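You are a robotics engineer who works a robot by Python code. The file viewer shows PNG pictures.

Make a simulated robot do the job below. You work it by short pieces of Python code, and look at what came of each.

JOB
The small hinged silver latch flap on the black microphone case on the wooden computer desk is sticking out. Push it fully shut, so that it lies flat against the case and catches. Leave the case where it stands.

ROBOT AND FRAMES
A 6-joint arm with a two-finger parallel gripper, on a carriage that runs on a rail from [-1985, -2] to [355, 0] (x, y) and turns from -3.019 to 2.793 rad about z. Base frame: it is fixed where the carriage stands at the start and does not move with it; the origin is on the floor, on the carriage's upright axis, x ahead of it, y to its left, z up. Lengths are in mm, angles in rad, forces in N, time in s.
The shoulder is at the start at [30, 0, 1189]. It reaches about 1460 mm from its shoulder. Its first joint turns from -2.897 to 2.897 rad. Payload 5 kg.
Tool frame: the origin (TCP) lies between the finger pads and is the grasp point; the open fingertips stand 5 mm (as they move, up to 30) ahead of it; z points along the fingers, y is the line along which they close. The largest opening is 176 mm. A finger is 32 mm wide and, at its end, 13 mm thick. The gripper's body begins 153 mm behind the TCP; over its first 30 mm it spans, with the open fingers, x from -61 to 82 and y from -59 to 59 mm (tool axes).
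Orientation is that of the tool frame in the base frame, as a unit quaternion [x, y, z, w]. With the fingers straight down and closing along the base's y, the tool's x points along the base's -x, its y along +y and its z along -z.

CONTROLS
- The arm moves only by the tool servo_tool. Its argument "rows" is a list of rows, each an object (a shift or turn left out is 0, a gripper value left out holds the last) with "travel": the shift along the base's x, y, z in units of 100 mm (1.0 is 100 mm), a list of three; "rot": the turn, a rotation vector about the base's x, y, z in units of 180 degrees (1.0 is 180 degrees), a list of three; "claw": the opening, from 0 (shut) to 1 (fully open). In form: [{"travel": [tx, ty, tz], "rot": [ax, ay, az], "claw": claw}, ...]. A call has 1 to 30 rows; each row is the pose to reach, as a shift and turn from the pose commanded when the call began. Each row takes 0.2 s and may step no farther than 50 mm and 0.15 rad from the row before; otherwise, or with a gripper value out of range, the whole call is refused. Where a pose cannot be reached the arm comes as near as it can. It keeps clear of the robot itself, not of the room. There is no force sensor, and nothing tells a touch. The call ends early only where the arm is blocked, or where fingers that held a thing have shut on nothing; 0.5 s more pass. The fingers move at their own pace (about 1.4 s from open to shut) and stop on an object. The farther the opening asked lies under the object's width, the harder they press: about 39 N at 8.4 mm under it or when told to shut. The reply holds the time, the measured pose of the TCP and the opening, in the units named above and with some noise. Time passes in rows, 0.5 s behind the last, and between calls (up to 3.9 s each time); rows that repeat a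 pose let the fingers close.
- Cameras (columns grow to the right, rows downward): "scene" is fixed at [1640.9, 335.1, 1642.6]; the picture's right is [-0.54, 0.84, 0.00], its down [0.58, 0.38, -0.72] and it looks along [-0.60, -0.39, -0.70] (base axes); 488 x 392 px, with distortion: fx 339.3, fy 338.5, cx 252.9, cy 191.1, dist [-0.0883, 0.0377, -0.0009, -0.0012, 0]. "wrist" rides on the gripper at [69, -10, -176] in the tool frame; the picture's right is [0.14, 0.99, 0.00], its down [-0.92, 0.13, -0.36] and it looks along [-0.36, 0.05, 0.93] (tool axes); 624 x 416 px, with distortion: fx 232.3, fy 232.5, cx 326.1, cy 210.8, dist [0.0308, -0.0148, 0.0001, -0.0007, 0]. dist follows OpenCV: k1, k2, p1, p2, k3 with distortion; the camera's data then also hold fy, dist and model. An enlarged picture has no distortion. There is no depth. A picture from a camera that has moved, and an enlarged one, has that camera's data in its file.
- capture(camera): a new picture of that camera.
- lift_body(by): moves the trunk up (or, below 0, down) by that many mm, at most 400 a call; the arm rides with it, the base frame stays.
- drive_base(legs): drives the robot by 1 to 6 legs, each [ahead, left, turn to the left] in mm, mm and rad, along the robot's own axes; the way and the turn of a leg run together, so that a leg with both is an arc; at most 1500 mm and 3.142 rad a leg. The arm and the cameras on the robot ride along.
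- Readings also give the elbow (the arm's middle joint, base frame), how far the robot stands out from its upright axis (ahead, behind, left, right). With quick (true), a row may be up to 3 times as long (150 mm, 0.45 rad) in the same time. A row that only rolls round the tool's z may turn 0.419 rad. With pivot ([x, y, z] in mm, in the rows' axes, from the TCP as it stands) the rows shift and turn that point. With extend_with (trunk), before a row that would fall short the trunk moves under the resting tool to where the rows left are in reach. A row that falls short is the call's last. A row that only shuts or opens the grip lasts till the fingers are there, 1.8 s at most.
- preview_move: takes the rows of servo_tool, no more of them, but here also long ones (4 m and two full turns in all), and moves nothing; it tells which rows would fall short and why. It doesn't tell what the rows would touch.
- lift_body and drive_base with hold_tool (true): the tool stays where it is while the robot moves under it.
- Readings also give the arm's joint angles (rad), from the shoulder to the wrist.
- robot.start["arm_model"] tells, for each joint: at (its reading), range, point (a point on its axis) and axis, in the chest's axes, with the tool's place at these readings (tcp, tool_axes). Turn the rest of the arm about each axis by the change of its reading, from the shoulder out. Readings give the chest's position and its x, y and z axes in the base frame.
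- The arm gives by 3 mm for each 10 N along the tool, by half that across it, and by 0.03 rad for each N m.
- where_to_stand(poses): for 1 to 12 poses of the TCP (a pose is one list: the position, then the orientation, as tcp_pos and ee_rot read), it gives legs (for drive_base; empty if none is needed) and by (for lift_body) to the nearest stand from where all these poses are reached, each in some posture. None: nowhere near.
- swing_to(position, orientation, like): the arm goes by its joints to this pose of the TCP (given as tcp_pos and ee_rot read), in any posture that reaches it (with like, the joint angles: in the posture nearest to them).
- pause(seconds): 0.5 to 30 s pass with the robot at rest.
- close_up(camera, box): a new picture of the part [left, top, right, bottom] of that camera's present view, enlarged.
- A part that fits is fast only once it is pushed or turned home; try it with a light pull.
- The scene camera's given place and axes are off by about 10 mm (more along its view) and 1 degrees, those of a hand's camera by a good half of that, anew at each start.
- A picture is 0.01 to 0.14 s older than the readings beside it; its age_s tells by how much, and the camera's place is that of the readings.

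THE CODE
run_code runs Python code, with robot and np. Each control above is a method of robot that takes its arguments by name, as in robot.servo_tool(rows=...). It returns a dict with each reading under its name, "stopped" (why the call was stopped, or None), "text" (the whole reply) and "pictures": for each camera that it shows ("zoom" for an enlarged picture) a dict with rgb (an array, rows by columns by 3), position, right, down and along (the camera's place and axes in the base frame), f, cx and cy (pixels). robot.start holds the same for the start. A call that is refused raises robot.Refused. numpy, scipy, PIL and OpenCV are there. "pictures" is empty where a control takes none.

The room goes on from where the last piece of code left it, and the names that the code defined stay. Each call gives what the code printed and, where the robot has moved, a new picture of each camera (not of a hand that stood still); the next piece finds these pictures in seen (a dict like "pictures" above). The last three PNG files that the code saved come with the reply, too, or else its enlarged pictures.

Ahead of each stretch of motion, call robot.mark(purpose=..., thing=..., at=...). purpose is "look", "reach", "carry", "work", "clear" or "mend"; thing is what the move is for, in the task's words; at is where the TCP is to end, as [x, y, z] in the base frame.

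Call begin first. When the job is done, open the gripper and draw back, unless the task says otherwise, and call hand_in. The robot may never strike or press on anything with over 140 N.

Request:
begin()

```text
The code runs in /workdir/runs/start0.
time: 0.0
tcp_pos: [580.2, 304.0, 1114.8]
ee_rot: [0.0, 1.0, 0.0, 0.001]
width: 175.8
joint angles: [-0.504, 0.387, 0.0, 2.04, 0.0, 0.714, 0.504]
elbow: [280.4, 138.0, 1773.9]
trunk travel left (down, up): [-156.0, 194.0]
robot x, y, heading: [-0.6, -1.0, -0.0]
stands out: [653.0, 2216.0, 424.0, 247.0]
chest position: [0.3, 0.6, 1189.4]
chest axes: [[1.0, 0.0, 0.0], [0.0, 1.0, 0.0], [0.0, 0.0, 1.0]]
at 0 s; pictures: scene, wrist
```

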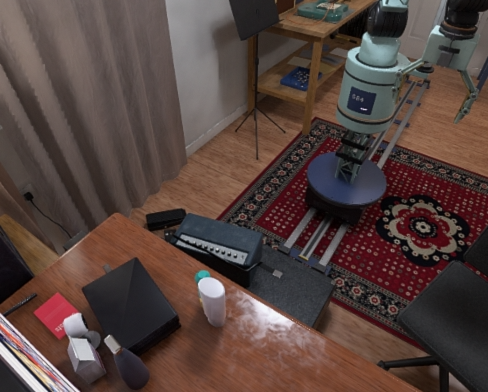

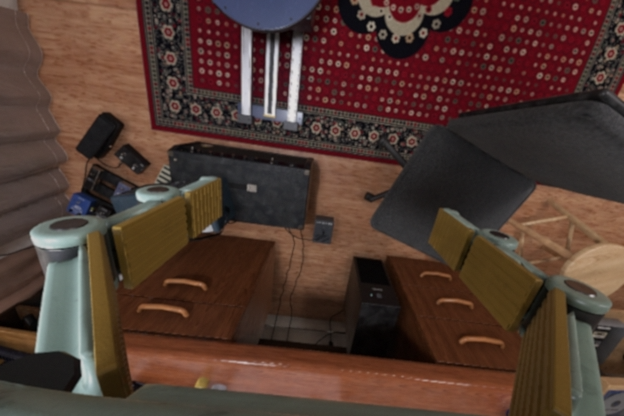

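```python
print(robot.start.keys())
print(robot.start["arm_model"])
for k,v in robot.start["pictures"].items():
    print(k,{a:b for a,b in v.items() if a!='rgb'})
r=robot.close_up(camera="scene",box=[50,230,210,370])
z1=r["pictures"]["zoom"]; print({a:b for a,b in z1.items() if a!='rgb'}, z1['rgb'].shape)
r=robot.close_up(camera="scene",box=[75,245,140,297])
z2=r["pictures"]["zoom"]; print({a:b for a,b in z2.items() if a!='rgb'}, z2['rgb'].shape)
print(r['text'])
```

```text
dict_keys(['stopped', 'text', 'time', 'tcp_pos', 'ee_rot', 'width', 'joint angles', 'elbow', 'trunk travel left (down, up)', 'robot x, y, heading', 'stands out', 'chest position', 'chest axes', 'pictures', 'arm_model'])
{'at': [-0.5044, 0.38746, 0.0, 2.03977, 0.0, 0.71419, 0.5044], 'range': [[-2.86234, 2.86234], [-1.46608, 2.05949], [0.0, 0.0], [0.03491, 2.56563], [-2.86234, 2.86234], [-2.00713, 2.00713], [-3.00197, 3.00197]], 'point': [[30.0, 0.0, -178.0], [30.0, 0.0, 0.0], [94.5, 35.6, 180.4], [281.4, 138.8, 584.4], [397.5, 202.9, 500.2], [580.9, 304.2, 258.5], [580.9, 304.2, 188.5]], 'axis': [[0.0, 0.0, -1.0], [-0.4833, 0.8754, 0.0], [0.0, 0.0, 0.0], [-0.4833, 0.8754, 0.0], [0.5735, 0.3166, -0.7555], [-0.4833, 0.8754, 0.0], [0.0001, 0.0, -1.0]], 'slides': [False, False, False, False, False, False, False], 'tcp': [580.9, 304.2, -74.5], 'tool_axes': [[-1.0, 0.0, -0.0001], [0.0, 1.0, 0.0], [0.0001, 0.0, -1.0]]}
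scene {'position': array([1640.9,  335.1, 1642.6]), 'right': array([-0.5449,  0.8385,  0.    ]), 'down': array([ 0.5835,  0.3792, -0.7181]), 'along': array([-0.6022, -0.3913, -0.6959]), 'f': 339.3, 'cx': 252.9, 'cy': 191.1, 'fy': 338.5, 'dist': array([-0.0883,  0.0377, -0.0009, -0.0012,  0.    ]), 'model': 'radial', 'age_s': 0.084}
wrist {'position': array([ 510.7,  296.1, 1290.9]), 'right': array([-0.1375,  0.9905, -0.0015]), 'down': array([0.9226, 0.1286, 0.3639]), 'along': array([ 0.3606,  0.0487, -0.9315]), 'f': 232.3, 'cx': 326.1, 'cy': 210.8, 'fy': 232.5, 'dist': array([ 0.0308, -0.0148,  0.0001, -0.0007,  0.    ]), 'model': 'radial', 'age_s': 0.109}
{'position': array([1640.9,  335.1, 1642.6]), 'right': array([-0.5449,  0.8385,  0.    ]), 'down': array([ 0.5835,  0.3792, -0.7181]), 'along': array([-0.6022, -0.3913, -0.6959]), 'f': 895.6, 'cx': 579.9, 'cy': -103.3, 'age_s': 0.084} (392, 488, 3)
{'position': array([1640.9,  335.1, 1642.6]), 'right': array([-0.5449,  0.8385,  0.    ]), 'down': array([ 0.5835,  0.3792, -0.7181]), 'along': array([-0.6022, -0.3913, -0.6959]), 'f': 2408.5, 'cx': 1297.9, 'cy': -386.5, 'age_s': 0.084} (392, 488, 3)
7.10 times; it has an f, cx and cy of its own
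at 0 s; pictures: 002_zoom.png, 003_zoom.png
```

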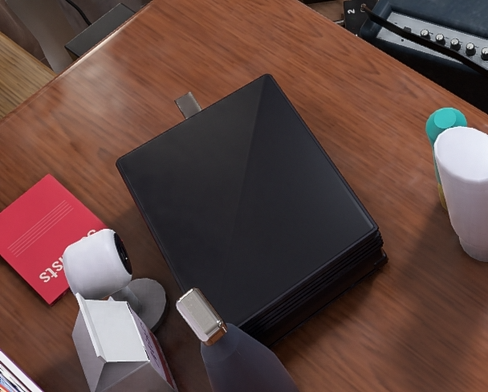

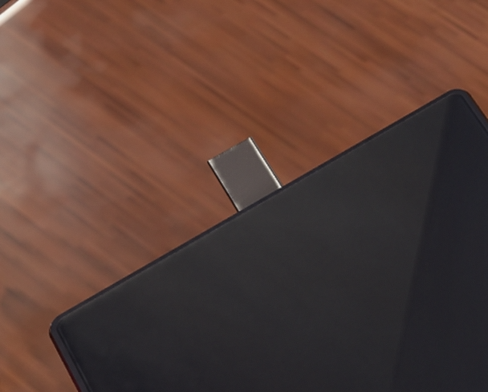

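```python
import cv2
from PIL import Image
def ray(p,u,v):
    if 'dist' in p and p.get('dist') is not None:
        K=np.array([[p['f'],0,p['cx']],[0,p.get('fy',p['f']),p['cy']],[0,0,1]])
        x,y=cv2.undistortPoints(np.array([[[u,v]]],float),K,np.array(p['dist']))[0,0]
    else:
        x=(u-p['cx'])/p['f'];y=(v-p['cy'])/p['f']
    d=x*p['right']+y*p['down']+p['along']
    return np.array(p['position'],float),d/np.linalg.norm(d)
def onz(p,u,v,z):
    o,d=ray(p,u,v);return o+d*(z-o[2])/d[2]
def proj(p,P):
    q=np.array(P,float)-p['position'];x,y,z=q@p['right'],q@p['down'],q@p['along']
    if 'dist' in p and p.get('dist') is not None:
        K=np.array([[p['f'],0,p['cx']],[0,p.get('fy',p['f']),p['cy']],[0,0,1]])
        return cv2.projectPoints(np.array([[x,y,z]]),np.zeros(3),np.zeros(3),K,np.array(p['dist']))[0][0,0]
    return np.array([p['cx']+p['f']*x/z,p['cy']+p['f']*y/z])
np.set_printoptions(precision=1,suppress=True)
S=robot.start['pictures']['scene'];W0=robot.start['pictures']['wrist']
for z in (750,800,850,900):
    print(z,[onz(z1,*uv,z) for uv in [(116,162),(269,73),(379,231),(186,95)]])
    print('  desk',[onz(S,*uv,z) for uv in [(117,212),(420,391),(0,305)]])
    print('  wrist desk edge',[onz(W0,*uv,z) for uv in [(130,335),(320,350),(510,372)]])
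r=robot.close_up(camera="scene",box=[0,190,250,391]);z3=r['pictures']['zoom']
r=robot.close_up(camera="scene",box=[120,295,200,360]);z4=r['pictures']['zoom']
r=robot.close_up(camera="scene",box=[280,0,488,200]);z5=r['pictures']['zoom']
```

```text
750 [array([1496.4, -365.6,  750. ]), array([1323. , -312.8,  750. ]), array([1398.1,  -70.3,  750. ]), array([1397.3, -370.8,  750. ])]
  desk [array([1225.7, -517.3,  750. ]), array([1231.7,  551. ,  750. ]), array([1666.6, -521. ,  750. ])]
  wrist desk edge [array([1212.5, -219.9,  750. ]), array([1199.7,  371.3,  750. ]), array([1209.1, 1015.4,  750. ])]
800 [array([1504.5, -326.4,  800. ]), array([1340.8, -276.5,  800. ]), array([1411.7,  -47.6,  800. ]), array([1410.9, -331.3,  800. ])]
  desk [array([1249. , -469.6,  800. ]), array([1254.6,  538.9,  800. ]), array([1665.2, -473. ,  800. ])]
  wrist desk edge [array([1147.6, -172.2,  800. ]), array([1136. ,  364.3,  800. ]), array([1144.5,  948.9,  800. ])]
850 [array([1512.6, -287.1,  850. ]), array([1358.6, -240.2,  850. ]), array([1425.3,  -24.9,  850. ]), array([1424.6, -291.8,  850. ])]
  desk [array([1272.3, -421.8,  850. ]), array([1277.5,  526.8,  850. ]), array([1663.7, -425.1,  850. ])]
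  wrist desk edge [array([1082.7, -124.5,  850. ]), array([1072.3,  357.4,  850. ]), array([1080. ,  882.4,  850. ])]
900 [array([1520.7, -247.9,  900. ]), array([1376.4, -203.9,  900. ]), array([1438.9,   -2.2,  900. ]), array([1438.2, -252.2,  900. ])]
  desk [array([1295.5, -374.1,  900. ]), array([1300.4,  514.7,  900. ]), array([1662.3, -377.1,  900. ])]
  wrist desk edge [array([1017.9,  -76.8,  900. ]), array([1008.6,  350.4,  900. ]), array([1015.4,  815.9,  900. ])]
at 0 s; pictures: 004_zoom.png, 005_zoom.png, 006_zoom.png
```

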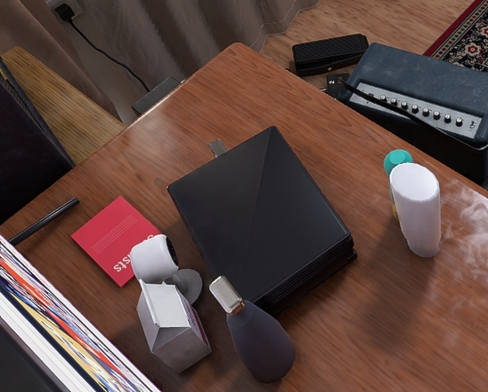

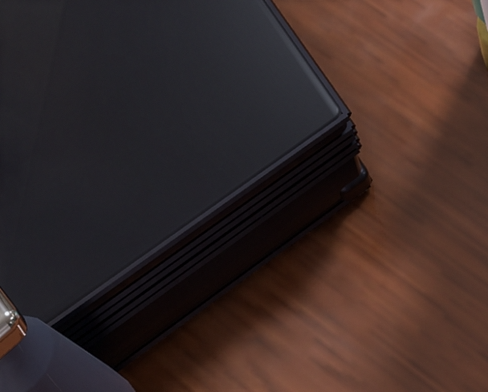

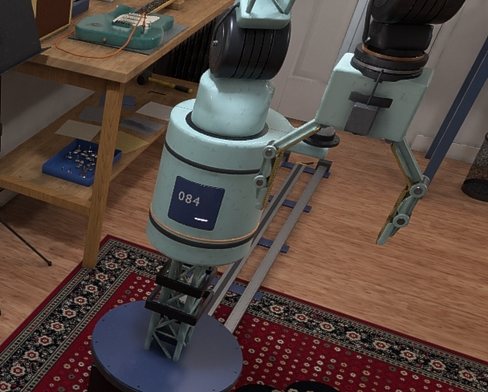

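```python
from scipy.spatial.transform import Rotation as R
print('rail end',onz(W0,272,125,0),onz(S,305,263,0))
for z in (0,100,200,300,400):
    print(z,'amp wrist',[onz(W0,*uv,z) for uv in [(170,148),(313,160),(305,228)]],'scene',[onz(S,*uv,z) for uv in [(335,283),(262,246),(262,235),(188,213)]])
print('curtain',onz(S,185,170,0),onz(S,100,220,0))
def ori(a,b,t,d):
    a,b=np.radians([a,b]);Z=np.array([0,0,1.])
    x=-t*np.cos(a)-Z*np.sin(a);z0=t*np.sin(a)-Z*np.cos(a)
    z=z0*np.cos(b)+d*np.sin(b);y=np.cross(z,x)
    return R.from_matrix(np.c_[x,y,z])
d=np.array([0.292,0.956,0]);d/=np.linalg.norm(d);t=np.array([d[1],-d[0],0])
for a,b in [(20,25),(10,25),(0,30),(0,45)]:
    q=ori(a,b,t,d).as_quat()
    print(a,b,robot.where_to_stand(poses=[[1380,-370,900,*q],[1420,-300,770,*q],[1405,-350,830,*q]])['text'])
r=robot.close_up(camera="scene",box=[160,150,400,340])
r=robot.close_up(camera="wrist",box=[120,0,420,260])
```

```text
rail end [575.9  19.9   0. ] [554.9 -13.9   0. ]
0 amp wrist [array([ 769.1, -511. ,    0. ]), array([724.1, 251.3,   0. ]), array([1140.5,  250.9,    0. ])] scene [array([583.1, 185.4,   0. ]), array([ 585.9, -285.5,    0. ]), array([ 514.8, -329.8,    0. ]), array([ 623.8, -831.9,    0. ])]
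100 amp wrist [array([ 749.1, -448.5,  100. ]), array([707.5, 254.8, 100. ]), array([1091.8,  254.4,  100. ])] scene [array([647.5, 194.5, 100. ]), array([ 650.2, -247.7,  100. ]), array([ 583.4, -289.4,  100. ]), array([ 685.7, -760.8,  100. ])]
200 amp wrist [array([ 729., -386.,  200.]), array([691. , 258.2, 200. ]), array([1043. ,  257.9,  200. ])] scene [array([711.9, 203.6, 200. ]), array([ 714.4, -209.9,  200. ]), array([ 652. , -248.9,  200. ]), array([ 747.7, -689.8,  200. ])]
300 amp wrist [array([ 709. , -323.4,  300. ]), array([674.5, 261.7, 300. ]), array([994.2, 261.4, 300. ])] scene [array([776.3, 212.7, 300. ]), array([ 778.6, -172.1,  300. ]), array([ 720.5, -208.4,  300. ]), array([ 809.6, -618.8,  300. ])]
400 amp wrist [array([ 689. , -260.9,  400. ]), array([657.9, 265.2, 400. ]), array([945.4, 264.9, 400. ])] scene [array([840.7, 221.8, 400. ]), array([ 842.8, -134.4,  400. ]), array([ 789.1, -167.9,  400. ]), array([ 871.5, -547.7,  400. ])]
curtain [  305.4 -1136.6     0. ] [  987.  -1272.6     0. ]
20 25 legs: [[350.7, 0.3, 0.0]]
by: 0.0
10 25 legs: [[350.7, 0.3, 0.0]]
by: 0.0
0 30 legs: None
by: None
0 45 legs: None
by: None
at 0 s; pictures: scene, wrist, 011_zoom.png, 012_zoom.png
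```

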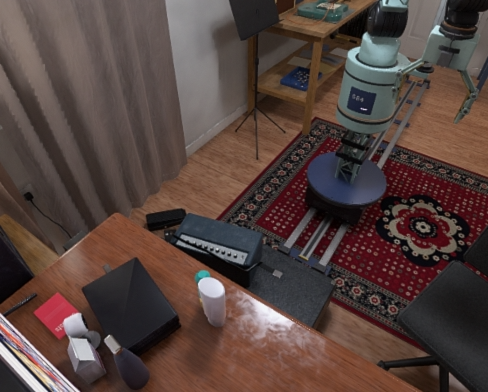

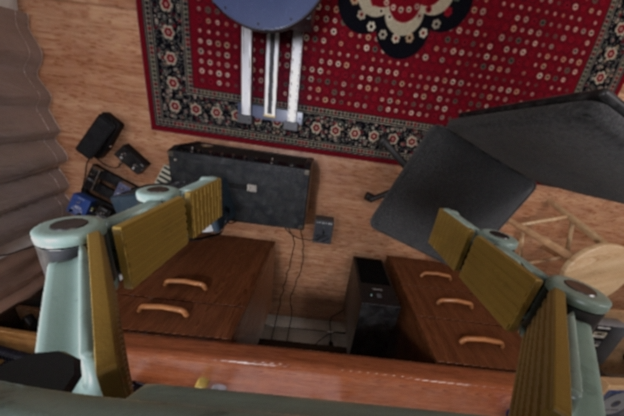

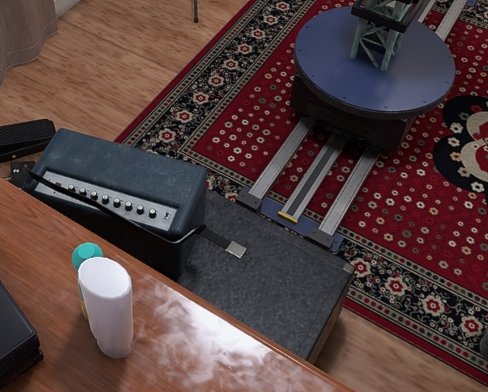

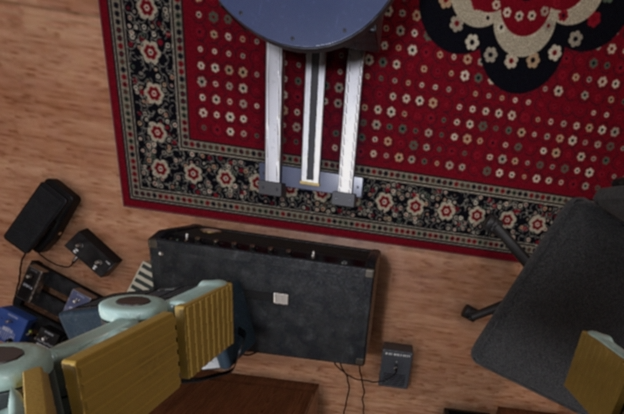

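```python
robot.mark(purpose="reach",thing="silver latch flap on the microphone case",at=[1380,-370,900])
st=robot.drive_base(legs=[[350,0,0]]);print(st['text'])
def mkrows(p0,R0,p1,R1,n,claw=None,c0=None,bump=0):
    rows=[];rv=(R1*R0.inv()).as_rotvec()
    for i in range(1,n+1):
        u=i/n;s=0.5*u+0.5*(3*u*u-2*u**3)
        tr=(np.array(p1,float)-p0)*s+np.array([0,0,bump*4*s*(1-s)])
        row={"travel":(tr/100).tolist(),"rot":(rv*s/np.pi).tolist()}
        if claw is not None: row['claw']=claw if c0 is None else float(c0+(claw-c0)*min(1,u*1.5))
        rows.append(row)
    return rows
p0=np.array(st['tcp_pos']);R0=R.from_quat(st['ee_rot'])
P1=np.array([1380,-370,900.]);R1=ori(20,25,t,d)
rows=mkrows(p0,R0,P1,R1,23,claw=0,c0=1,bump=40)
print(robot.preview_move(rows=rows)['text'])
```

```text
time: 2.5
tcp_pos: [930.8, 302.8, 1115.6]
ee_rot: [0.0, 1.0, 0.0, 0.0]
width: 175.8
joint angles: [-0.504, 0.387, 0.0, 2.039, 0.002, 0.716, 0.504]
elbow: [628.6, 137.2, 1775.0]
trunk travel left (down, up): [-156.0, 194.0]
robot x, y, heading: [350.3, -0.3, -0.001]
stands out: [653.0, 2565.0, 424.0, 247.0]
chest position: [349.3, -0.5, 1189.8]
chest axes: [[1.0, 0.0001, 0.0], [-0.0001, 1.0, 0.0], [0.0, 0.0, 1.0]]
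every row is in reach
at 2 s; pictures: scene, wrist
```

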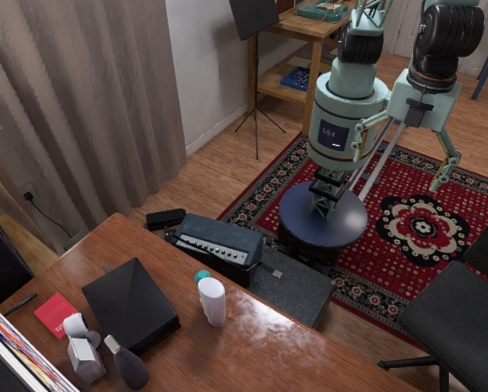

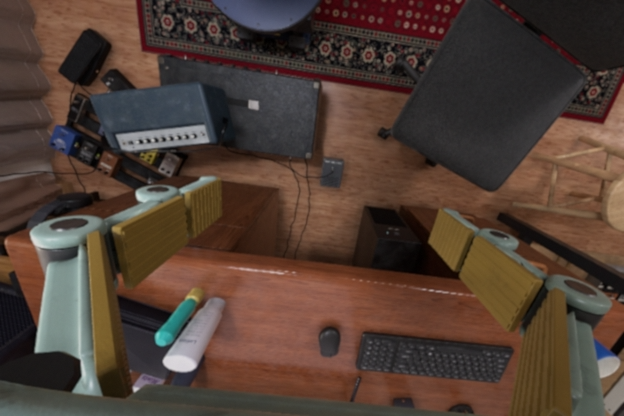

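```python
def tri(*obs):
    A=np.zeros((3,3));b=np.zeros(3);L=[]
    for p,u,v in obs:
        o,dd=ray(p,u,v);M=np.eye(3)-np.outer(dd,dd);A+=M;b+=M@o;L.append((o,M))
    X=np.linalg.solve(A,b);return X,[round(float(np.linalg.norm(M@(X-o))),1) for o,M in L]
W1=seen['wrist']
print('white',tri((S,211,287),(W1,180,362)))
print('teal',tri((S,203,275),(W1,163,340)))
print('desk corner',tri((S,117,212),(W1,6,238)))
for r_ in rows[::2]: print(p0+100*np.array(r_['travel']),round(r_['claw'],2))
```

```text
white (array([1363.3,   51. ,  954.3]), [10.8, 10.8])
teal (array([1338.2,    3.7,  929. ]), [10.6, 10.6])
desk corner (array([1244.5, -477.6,  773.5]), [13.1, 13.1])
[ 941.8  286.3 1114.1] 0.93
[ 970.6  243.2 1109.4] 0.8
[1006.9  188.9 1101.6] 0.67
[1048.9  125.9 1089.9] 0.54
[1094.9   56.9 1073.9] 0.41
[1143.2  -15.3 1053.5] 0.28
[1191.9  -88.3 1029.2] 0.15
[1239.3 -159.2 1002. ] 0.02
[1283.5 -225.5  973.3] 0.0
[1322.9 -284.5  945.1] 0.0
[1355.7 -333.6  919.9] 0.0
[1380. -370.  900.] 0.0
at 2 s; pictures: none, as the robot has not moved
```

```python
robot.mark(purpose="reach",thing="silver latch flap on the microphone case",at=P1.tolist())
st=robot.servo_tool(rows=rows);print(st['text'])
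```

```text
time: 7.6
tcp_pos: [1378.9, -368.9, 898.8]
ee_rot: [0.105, 0.957, 0.185, 0.197]
width: 0.2
joint angles: [0.503, 1.084, 0.0, 1.19, 0.747, 0.775, -0.81]
elbow: [901.1, -287.6, 1454.2]
joints allow a turn about the tool's z of: [3.84, -2.094]
trunk travel left (down, up): [-156.0, 194.0]
robot x, y, heading: [350.8, -0.3, -0.001]
stands out: [1057.0, 2566.0, 365.0, 543.0]
chest position: [350.0, 0.8, 1190.4]
chest axes: [[1.0, 0.0, 0.0], [0.0, 1.0, 0.0], [0.0, 0.0, 1.0]]
at 8 s; pictures: scene, wrist
```

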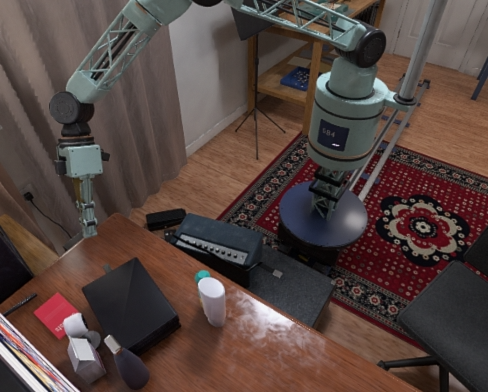

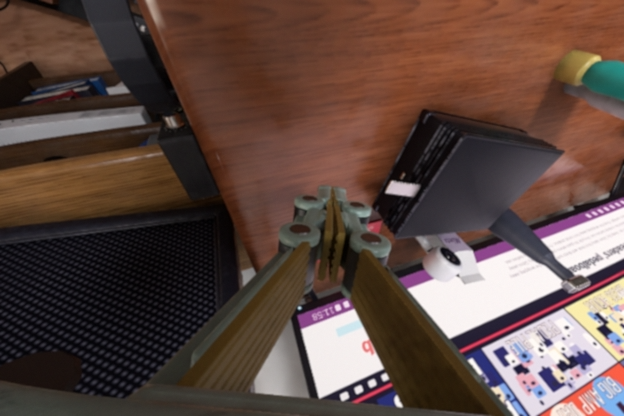

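```python
W2=seen['wrist'];S2=seen['scene'];st2=st
w2a=robot.close_up(camera="wrist",box=[350,95,580,248])['pictures']['zoom']
w2b=robot.close_up(camera="wrist",box=[365,162,449,218])['pictures']['zoom']
s2a=robot.close_up(camera="scene",box=[40,185,160,281])['pictures']['zoom']
for p in (w2a,w2b,s2a):print({a:b for a,b in p.items() if a!='rgb'},p['rgb'].shape)
```

```text
{'position': array([1243.3, -414.2, 1021.3]), 'right': array([-0. ,  0.9,  0.3]), 'down': array([ 0.7, -0.2,  0.7]), 'along': array([ 0.7,  0.2, -0.7]), 'f': 632.1, 'cx': -62.1, 'cy': 312.7, 'age_s': 0.097} (414, 624, 3)
{'position': array([1243.3, -414.2, 1021.3]), 'right': array([-0. ,  0.9,  0.3]), 'down': array([ 0.7, -0.2,  0.7]), 'along': array([ 0.7,  0.2, -0.7]), 'f': 1722.5, 'cx': -285.0, 'cy': 360.8, 'age_s': 0.097} (414, 624, 3)
{'position': array([1640.9,  335.1, 1642.6]), 'right': array([-0.5,  0.8,  0. ]), 'down': array([ 0.6,  0.4, -0.7]), 'along': array([-0.6, -0.4, -0.7]), 'f': 1307.0, 'cx': 847.6, 'cy': 27.8, 'age_s': 0.105} (392, 488, 3)
at 8 s; pictures: 019_zoom.png, 020_zoom.png, 021_zoom.png
```

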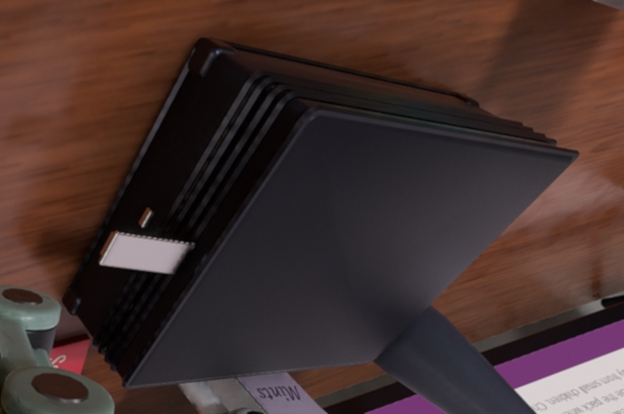

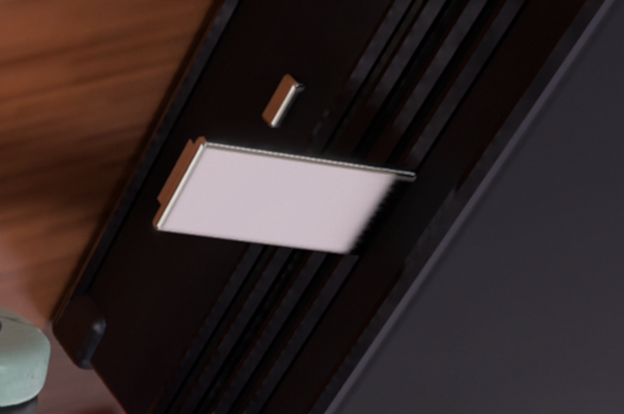

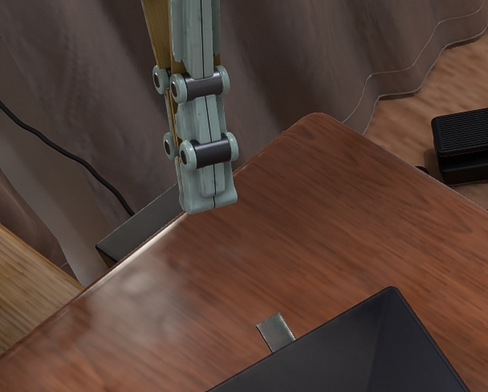

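```python
np.set_printoptions(precision=2,suppress=True)
def show(p,name,g=0.55,scale=2):
    a=(255*(p['rgb']/255.)**g).astype(np.uint8)
    Image.fromarray(a).resize((a.shape[1]*scale,a.shape[0]*scale),Image.BICUBIC).save(name)
show(w2a,'a.png');show(w2b,'b.png');show(s2a,'c.png',0.8)
print('top corner near',tri((z2,464,91),(w2a,311,108)))
print('top corner far',tri((z2,50,324),(w2a,125,386)))
print('top corner back near',tri((z4,349,113),(w2a,578,153)))
print('bottom back near',tri((z4,370,185),(w2a,478,102)))
print('flap tip near',tri((z2,250,138),(w2b,205,141)))
print('flap tip far',tri((z2,207,161),(w2b,158,230)))
print('TCP in scene zoom',proj(s2a,st['tcp_pos']),'in wrist',proj(W2,st['tcp_pos']))
Rm=R.from_quat(st['ee_rot']).as_matrix()
for zz in (5,20,30):
    print(zz,[proj(s2a,np.array(st['tcp_pos'])+Rm@np.array([sx*16,13,zz])) for sx in (1,-1)],[proj(W2,np.array(st['tcp_pos'])+Rm@np.array([16,sy*13,zz])) for sy in (1,-1)])
```

```text
top corner near (array([1360.61, -219.74,  870.88]), [7.0, 7.0])
top corner far (array([1509.61, -261.23,  871.8 ]), [10.2, 10.2])
top corner back near (array([1422.45,  -16.28,  869.85]), [6.8, 6.8])
bottom back near (array([1425.14,  -12.33,  811.48]), [7.9, 7.9])
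flap tip near (array([1414.78, -278.74,  856.44]), [9.4, 9.4])
flap tip far (array([1431.03, -283.45,  856.78]), [9.3, 9.3])
TCP in scene zoom [232.44 184.9 ] in wrist [326.11 211.53]
5 [array([262.52, 189.64]), array([216.73, 201.38])] [array([344.8 , 193.11]), array([312.86, 188.74])]
20 [array([265.28, 209.05]), array([219.72, 221.19])] [array([343.47, 188.05]), array([313.74, 183.95])]
30 [array([267.11, 221.91]), array([221.7 , 234.32])] [array([342.68, 185.05]), array([314.27, 181.11])]
at 8 s; pictures: a.png, b.png, c.png
```

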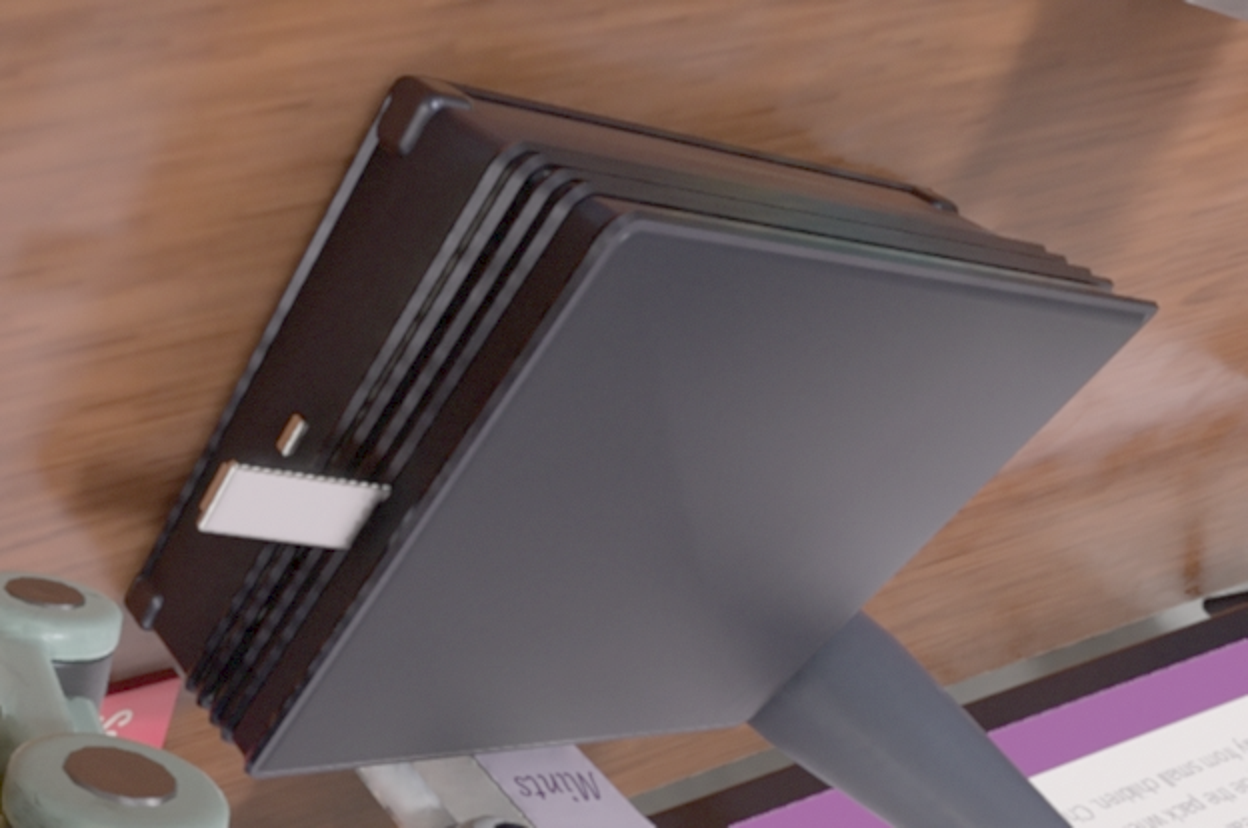

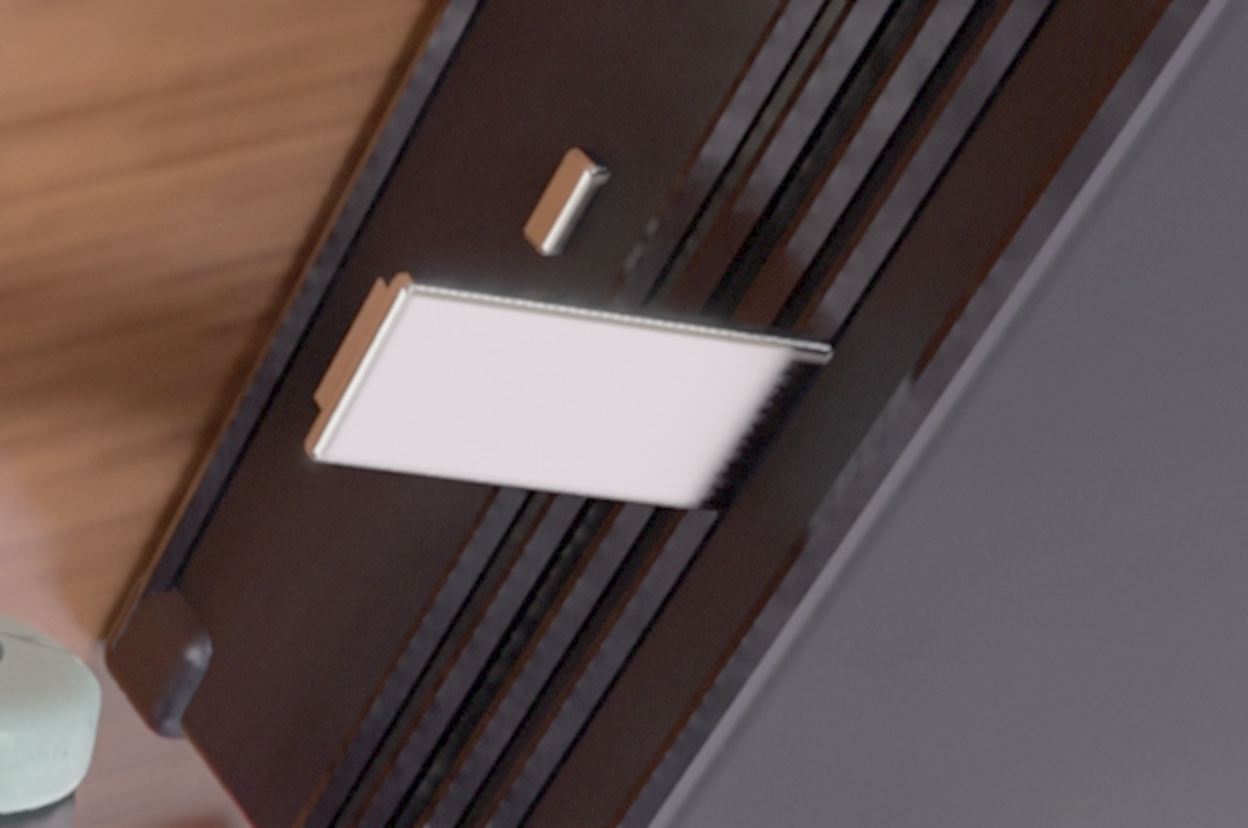

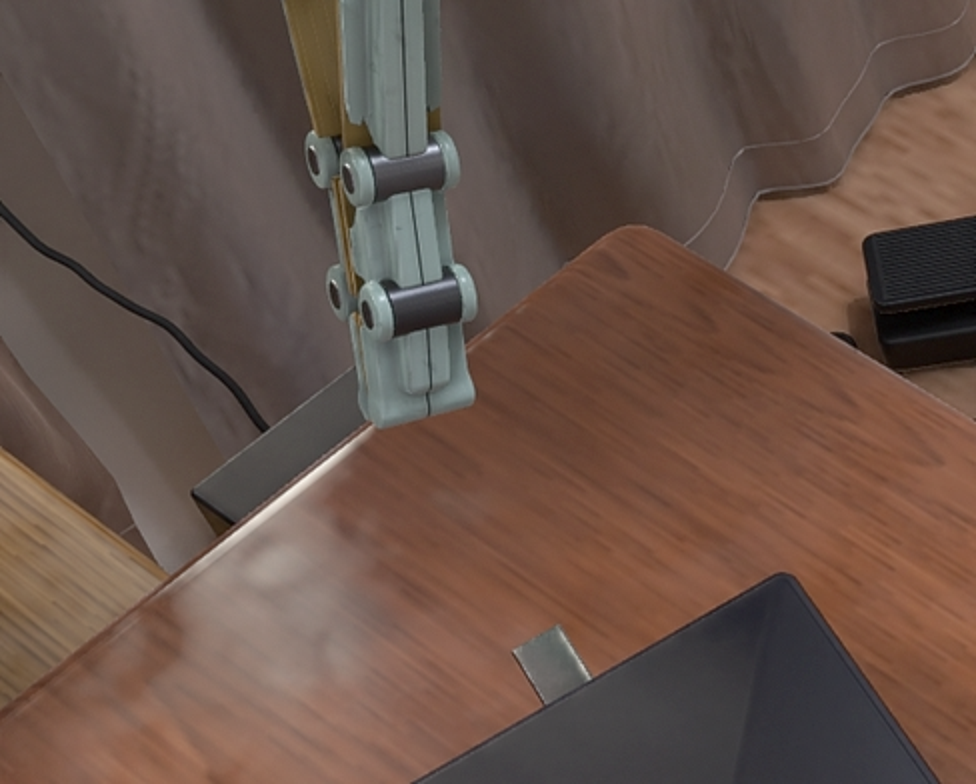

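```python
w2c=robot.close_up(camera="wrist",box=[270,170,405,260])['pictures']['zoom']
w2d=robot.close_up(camera="wrist",box=[296,172,374,224])['pictures']['zoom']
s2b=robot.close_up(camera="scene",box=[58,195,120,245])['pictures']['zoom']
show(w2c,'a.png',0.7);show(w2d,'b.png',0.7);show(s2b,'c.png',0.8)
for p in (w2c,w2d,s2b):print({a:b for a,b in p.items() if a!='rgb'},p['rgb'].shape)
```

```text
{'position': array([1243.3, -414.2, 1021.3]), 'right': array([-0.  ,  0.94,  0.35]), 'down': array([ 0.7 , -0.25,  0.67]), 'along': array([ 0.72,  0.24, -0.65]), 'f': 1070.4, 'cx': 259.7, 'cy': 187.6, 'age_s': 0.097} (414, 624, 3)
{'position': array([1243.3, -414.2, 1021.3]), 'right': array([-0.  ,  0.94,  0.35]), 'down': array([ 0.7 , -0.25,  0.67]), 'along': array([ 0.72,  0.24, -0.65]), 'f': 1852.8, 'cx': 241.0, 'cy': 308.7, 'age_s': 0.097} (414, 624, 3)
{'position': array([1640.9,  335.1, 1642.6]), 'right': array([-0.54,  0.84,  0.  ]), 'down': array([ 0.58,  0.38, -0.72]), 'along': array([-0.6 , -0.39, -0.7 ]), 'f': 2521.3, 'cx': 1486.8, 'cy': -26.0, 'age_s': 0.105} (392, 488, 3)
at 8 s; pictures: a.png, b.png, c.png
```

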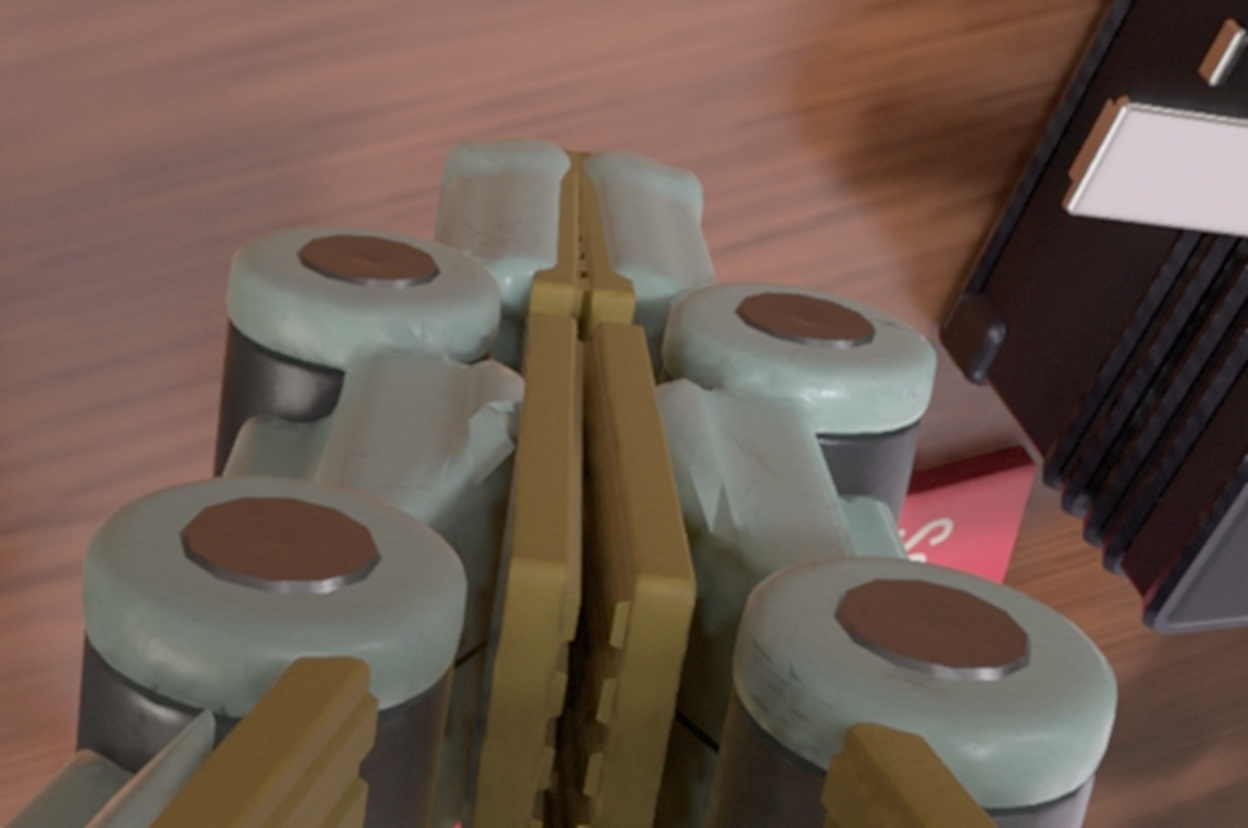

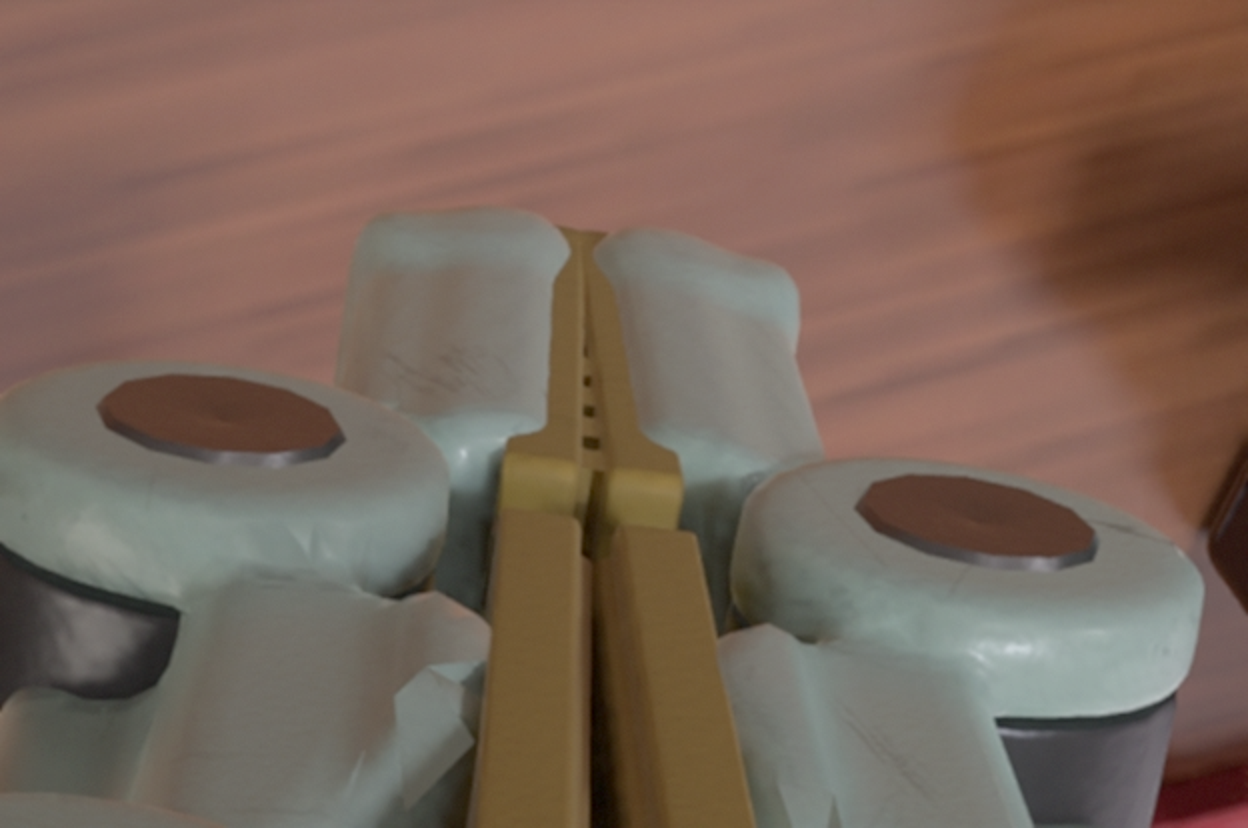

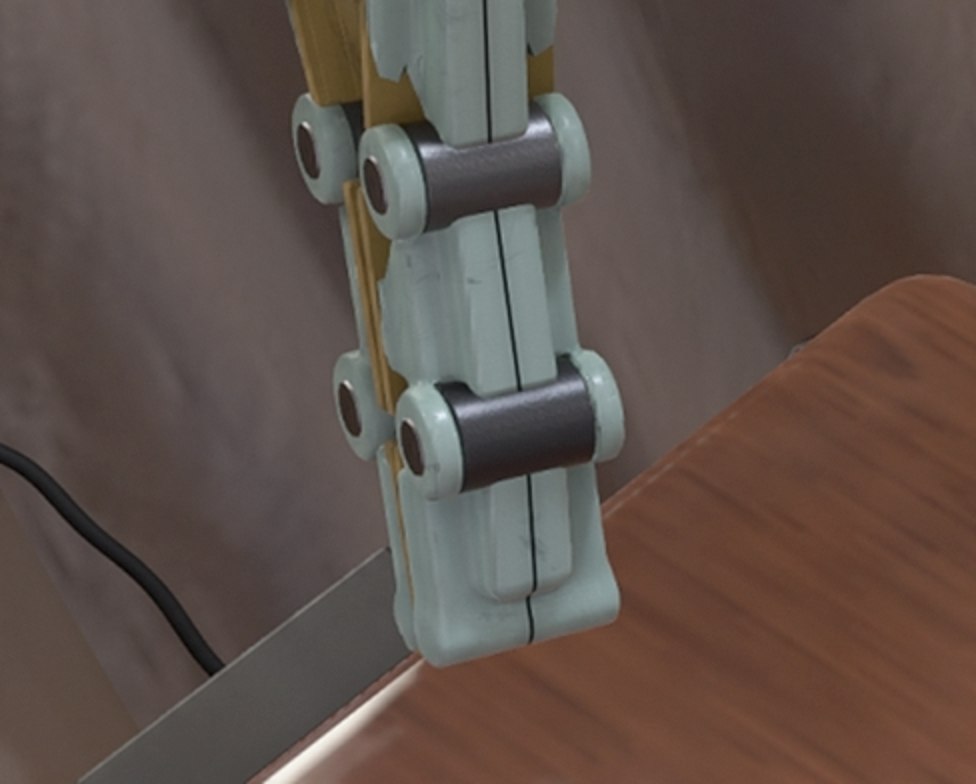

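```python
from scipy.optimize import least_squares
Z=np.array([0,0,1.])
def pose(s): return np.array(s['tcp_pos'],float),R.from_quat(s['ee_rot']).as_matrix()
def camM(p): return np.c_[p['right'],p['down'],p['along']]
# nominal camera-in-tool from readings
p2,M2=pose(st2)
Mct=R.from_matrix([M2.T@camM(W2),pose(robot.start)[1].T@camM(W0)]).mean().as_matrix()
def toolM(w): return R.from_matrix(camM(w)@Mct.T).as_matrix()
M2=toolM(W2);pct=M2.T@(W2['position']-p2);print(pct)
def corr(p,e):
    M=camM(p);q=dict(p);q['position']=p['position']+M@e[:3]
    M=M@R.from_rotvec(np.radians(e[3:6])).as_matrix()
    q['right'],q['down'],q['along']=M.T;return q
init=dict(ew=np.zeros(6),es=np.zeros(6),pin=[21,17,-25,20,-70],zt=[20],
  C=[1360,-240,850],yaw=[0.29],dim=[160,220,70],H=[80,1,15],fl=[35,18,0.1],kp=[3,45],
  X0=[820,0,300],X1=[570,0,20],X2=[1360,50,940],X3=[1338,3,920],X4=[1230,-500,760])
keys=list(init);
def pack(D): return np.concatenate([np.array(D[k],float) for k in keys])
def unpack(x):
    D={};i=0
    for k in keys:
        n=len(init[k]);D[k]=x[i:i+n];i+=n
    return D
def frame(D):
    y=D['yaw'][0];return np.array([np.cos(y),-np.sin(y),0]),np.array([np.sin(y),np.cos(y),0])
extra=[]
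def res(x,verbose=False):
    D=unpack(x);out=[D['ew']/[4,4,5,.45,.45,.45],D['es']/[8,8,14,.8,.8,.8]]
    def ob(p,cam,P,uv,sig,name=''):
        e=(proj(corr(p,D['ew' if cam=='w' else 'es']),P)-np.array(uv,float))
        if verbose: print(name,cam,e)
        out.append(e/sig)
    T=lambda v:p2+M2@np.array(v,float);h=lambda *a:np.array(a)/2
    xp,y1,z1_,y2,z2_=D['pin'];zt=D['zt'][0]
    for v,uv in [((xp,-y1,z1_),(369,258)),((xp,y1,z1_),(806,317)),((xp,-y2,z2_),(281,539)),((xp,y2,z2_),(933,624)),((16,0,zt),(578,152))]:
        ob(w2c,'w',T(v),h(*uv),1.5,'finger')
    for v,uv,sg in [((-xp,y1,z1_),(410,448),1),((-xp,-y1,z1_),(347,407),1),((-xp,y2,z2_),(373,184),1),((-xp,-y2,z2_),(306,150),1),((-16,0,zt),(413,650),2),((0,8,zt),(531,643),3)]:
        ob(s2b,'s',T(v),h(*uv),sg,'finger')
    t,d=frame(D);C=D['C'];w,l,hh=D['dim']
    ob(z2,'s',C,(466,87),3,'c0');ob(w2a,'w',C,(309,107),2,'c0')
    ob(z2,'s',C+w*t,(47,322),3,'c1');ob(w2a,'w',C+w*t,(123,388),2,'c1')
    ob(z4,'s',C+l*d,(351,114),3,'c2');ob(w2a,'w',C+l*d,(580,152),2,'c2')
    ob(z4,'s',C+l*d-hh*Z,(370,190),6,'b2');ob(w2a,'w',C-hh*Z,(201,39),4,'b0');ob(w2a,'w',C+w*t-hh*Z,(65,301),4,'b1')
    H=C+D['H'][0]*t-D['H'][1]*d-D['H'][2]*Z;L,fw,an=D['fl'];tip=H+L*(-d*np.cos(an)-Z*np.sin(an))
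    ob(w2b,'w',H-fw/2*t,(416,175),2,'h0');ob(w2b,'w',H+fw/2*t,(358,256),3,'h1')
    ob(w2b,'w',tip-fw/2*t,(205,143),2,'t0');ob(w2b,'w',tip+fw/2*t,(157,230),2,'t1')
    ob(z2,'s',tip-fw/2*t,(250,137),1.5,'t0');ob(z2,'s',tip+fw/2*t,(206,161),1.5,'t1')
    ob(w2b,'w',C+D['H'][0]*t-D['kp'][0]*d-D['kp'][1]*Z,(279,100),2,'keeper')
    out.append([(D['H'][0]-w/2)/1.,(D['H'][1]-2)/2,(D['kp'][0]-2)/2])
    for k,L_ in dict(X0=[(S,'s',(277,273)),(W0,'w',(252,188)),(W1,'w',(253.5,105))],X1=[(S,'s',(303,259)),(W0,'w',(269,118))],
        X2=[(S,'s',(211,287)),(W1,'w',(180,362))],X3=[(S,'s',(202.5,275)),(W1,'w',(162,341))],X4=[(S,'s',(117,212)),(W1,'w',(6,238))]).items():
        for p,c,uv in L_: ob(p,c,D[k],uv,1.5,k)
    for fn in extra: fn(D,ob,out)
    return np.concatenate([np.ravel(o) for o in out])
def fit(x0):
    sol=least_squares(res,x0,loss='soft_l1');D=unpack(sol.x)
    sd=unpack(np.sqrt(np.diag(np.linalg.inv(sol.jac.T@sol.jac))))
    for k in keys:print(k,D[k],'+-',sd[k])
    print('cost',sol.cost);return sol,D
sol,D=fit(pack(init));_=res(sol.x,True)
```

```text
[  68.16   -9.68 -175.23]
ew [-1.45 -1.08 -0.96  0.07 -0.5  -0.08] +- [0.44 1.86 4.25 0.27 0.16 0.21]
es [ 3.59  1.69  3.   -0.22  0.72 -0.5 ] +- [5.73 5.86 6.78 0.3  0.29 0.24]
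pin [ 17.31  16.93 -20.48  18.1  -70.21] +- [0.41 0.24 4.48 0.27 4.45]
zt [23.54] +- [4.55]
C [1358.05 -211.05  861.63] +- [1.83 1.99 3.76]
yaw [0.3] +- [0.01]
dim [156.42 216.83  66.89] +- [1.46 2.11 2.21]
H [78.44  2.49  8.38] +- [0.89 1.   0.9 ]
fl [40.1  17.41  0.18] +- [0.76 0.38 0.02]
kp [ 1.73 42.35] +- [1.01 1.08]
X0 [843.57 -13.69 264.42] +- [ 5.4   6.13 15.46]
X1 [542.18  -3.31  23.5 ] +- [ 8.46  8.25 22.82]
X2 [1356.78   57.19  956.36] +- [3.45 3.64 6.26]
X3 [1332.66    9.88  933.44] +- [3.39 3.77 6.41]
X4 [1236.86 -459.23  782.44] +- [4.1  7.64 8.44]
cost 7.994537553601136
finger w [0.13 0.32]
finger w [0.36 0.15]
finger w [-0.06  0.15]
finger w [-0.02 -0.52]
finger w [-0.64  0.19]
finger s [-0.11 -0.43]
finger s [-0.15  0.84]
finger s [ 0.2  -0.05]
finger s [ 0.1  -0.25]
finger s [2.79 0.87]
finger s [-3.52 -2.04]
c0 s [-6.19 -1.  ]
c0 w [1.75 0.29]
c1 s [0.84 1.82]
c1 w [-1.04 -1.14]
c2 s [-0.18  1.06]
c2 w [-0.16  0.19]
b2 s [ 2.12 -6.35]
b0 w [-0.19 -1.36]
b1 w [-2.67  1.47]
h0 w [-1.02 -0.41]
h1 w [3.82 0.77]
t0 w [-0.24 -0.04]
t1 w [ 0.33 -0.09]
t0 s [ 0.17 -0.55]
t1 s [-0.23  0.45]
keeper w [-0.07  0.07]
X0 s [0.55 0.4 ]
X0 w [-0.38 -0.06]
X0 w [-0.21  0.02]
X1 s [-0.34 -0.24]
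X1 w [0.36 0.03]
X2 s [0.3  0.34]
X2 w [-0.36 -0.04]
X3 s [-0.05 -0.07]
X3 w [0.06 0.01]
X4 s [-0.12 -0.31]
X4 w [0.16 0.02]
at 8 s; pictures: none, as the robot has not moved
```

```python
t,d=frame(D)
def hinge(D):
    t,d=frame(D);return D['C']+D['H'][0]*t-D['H'][1]*d-D['H'][2]*Z
H=hinge(D);print(H,t,d)
Et=np.array([0,9.5,D['zt'][0]-3])
for a,b in [(8,35),(12,35),(15,35)]:
    R2=ori(a,b,t,d)
    P2=H-30*d+24*Z-R2.apply(Et);Pe=H-3*d-30*Z-R2.apply(Et)
    rows=mkrows(P1,R1,P2,R2,6,claw=0)+mkrows(P1,R1,Pe,R2,1,claw=0)
    wr=Pe-333*R2.apply([0,0,1]);print(a,b,P2,Pe,np.hypot(np.hypot(wr[0]-350,wr[1])-30,wr[2]-1190),robot.preview_move(rows=rows)['text'])
```

```text
[1432.36 -236.28  853.26] [ 0.96 -0.29  0.  ] [0.29 0.96 0.  ]
8 35 [1416.41 -283.23  888.52] [1424.28 -257.4   834.52] 1045.4493599540197 every row is in reach
12 35 [1415.67 -283.    888.38] [1423.53 -257.17  834.38] 1026.409756404211 every row is in reach
15 35 [1415.11 -282.83  888.25] [1422.97 -257.    834.25] 1012.4123384301342 every row is in reach
at 8 s; pictures: scene, wrist
```

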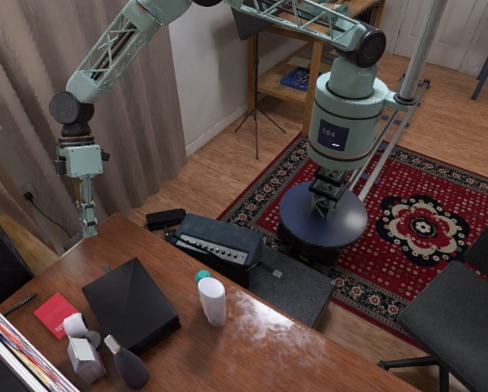

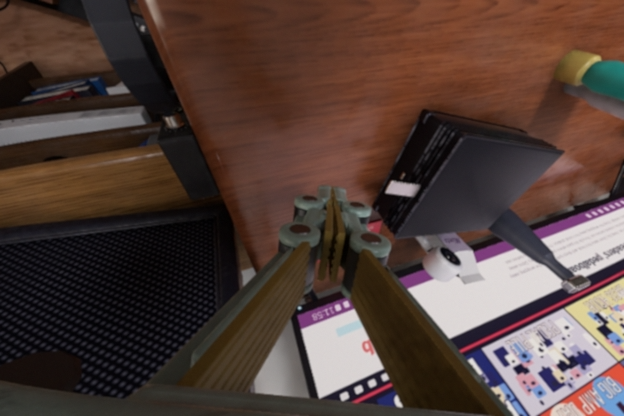

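```python
R2=ori(10,35,t,d);P2=H-29*d+22*Z-R2.apply(Et)
robot.mark(purpose="reach",thing="silver latch flap on the microphone case",at=P2.tolist())
st3=robot.servo_tool(rows=mkrows(P1,R1,P2,R2,7,claw=0,bump=5));print(st3['text'],P2,R2.as_quat())
W3=st3['pictures']['wrist']
w3a=robot.close_up(camera="wrist",box=[270,60,555,250])['pictures']['zoom']
w3b=robot.close_up(camera="wrist",box=[300,145,405,215])['pictures']['zoom']
s3=robot.close_up(camera="scene",box=[70,232,145,292])['pictures']['zoom']
show(w3a,'a.png');show(w3b,'b.png');show(s3,'c.png',0.8)
```

```text
time: 9.5
tcp_pos: [1416.0, -280.7, 885.5]
ee_rot: [0.114, 0.944, 0.283, 0.125]
width: 0.2
joint angles: [0.449, 1.206, 0.0, 0.956, 0.742, 1.054, -0.611]
elbow: [939.3, -271.3, 1379.0]
joints allow a turn about the tool's z of: [3.491, -2.269]
trunk travel left (down, up): [-156.0, 194.0]
robot x, y, heading: [350.8, -0.3, -0.001]
stands out: [1091.0, 2566.0, 365.0, 520.0]
chest position: [349.9, 0.9, 1190.4]
chest axes: [[1.0, 0.0, 0.0001], [0.0, 1.0, -0.0001], [-0.0001, 0.0001, 1.0]] [1416.33 -282.16  886.46] [0.11 0.94 0.28 0.13]
Traceback (most recent call last):
  File "code12", line 5, in <module>
    W3=st3['pictures']['wrist']
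       ~~~~~~~~~~~~~~~^^^^^^^^^
KeyError: 'wrist'
at 9 s; pictures: scene, wrist
```

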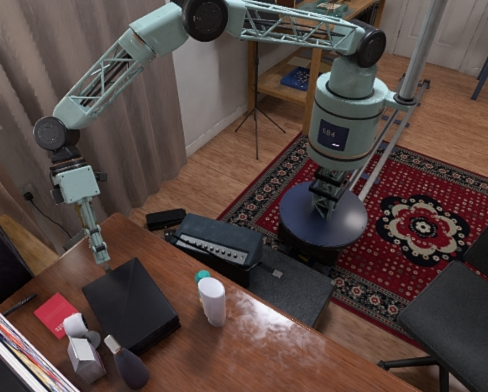

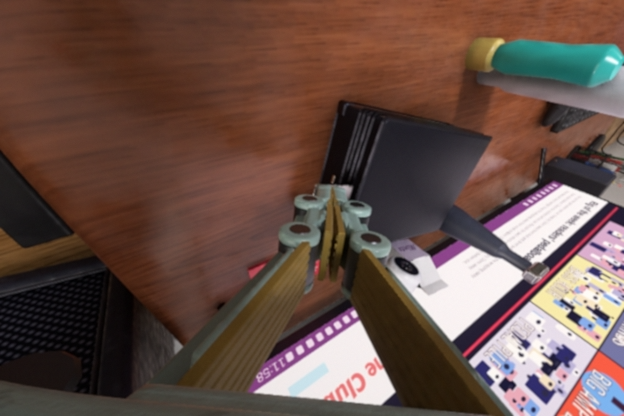

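```python
W3=seen['wrist']
r=robot.close_up(camera="wrist",box=[280,85,505,235]);w3a=r['pictures']['zoom'];print(r.keys())
w3b=robot.close_up(camera="wrist",box=[296,155,386,215])['pictures']['zoom']
s3=robot.close_up(camera="scene",box=[70,222,145,282])['pictures']['zoom']
show(w3a,'a.png');show(w3b,'b.png');show(s3,'c.png',0.8)
M3=toolM(W3);print(W3['position'],W3['position']-M3@pct,st3['tcp_pos'],(R.from_matrix(M3)*R2.inv()).as_rotvec()*57.3)
for w_,s_ in ((W0,robot.start),(W2,st2),(W3,st3)): print(toolM(w_).T@(w_['position']-s_['tcp_pos']))
```

```text
dict_keys(['stopped', 'text', '2.78 times; it has an f, cx and cy of its own', 'pictures'])
[1296.1 -357.7 1011. ] [1414.36 -280.65  886.41] [1416.0, -280.7, 885.5] [-0.07  0.21 -0.01]
[  69.23   -8.34 -176.19]
[  68.16   -9.68 -175.23]
[  69.57   -9.37 -176.43]
at 9 s; pictures: a.png, b.png, c.png
```

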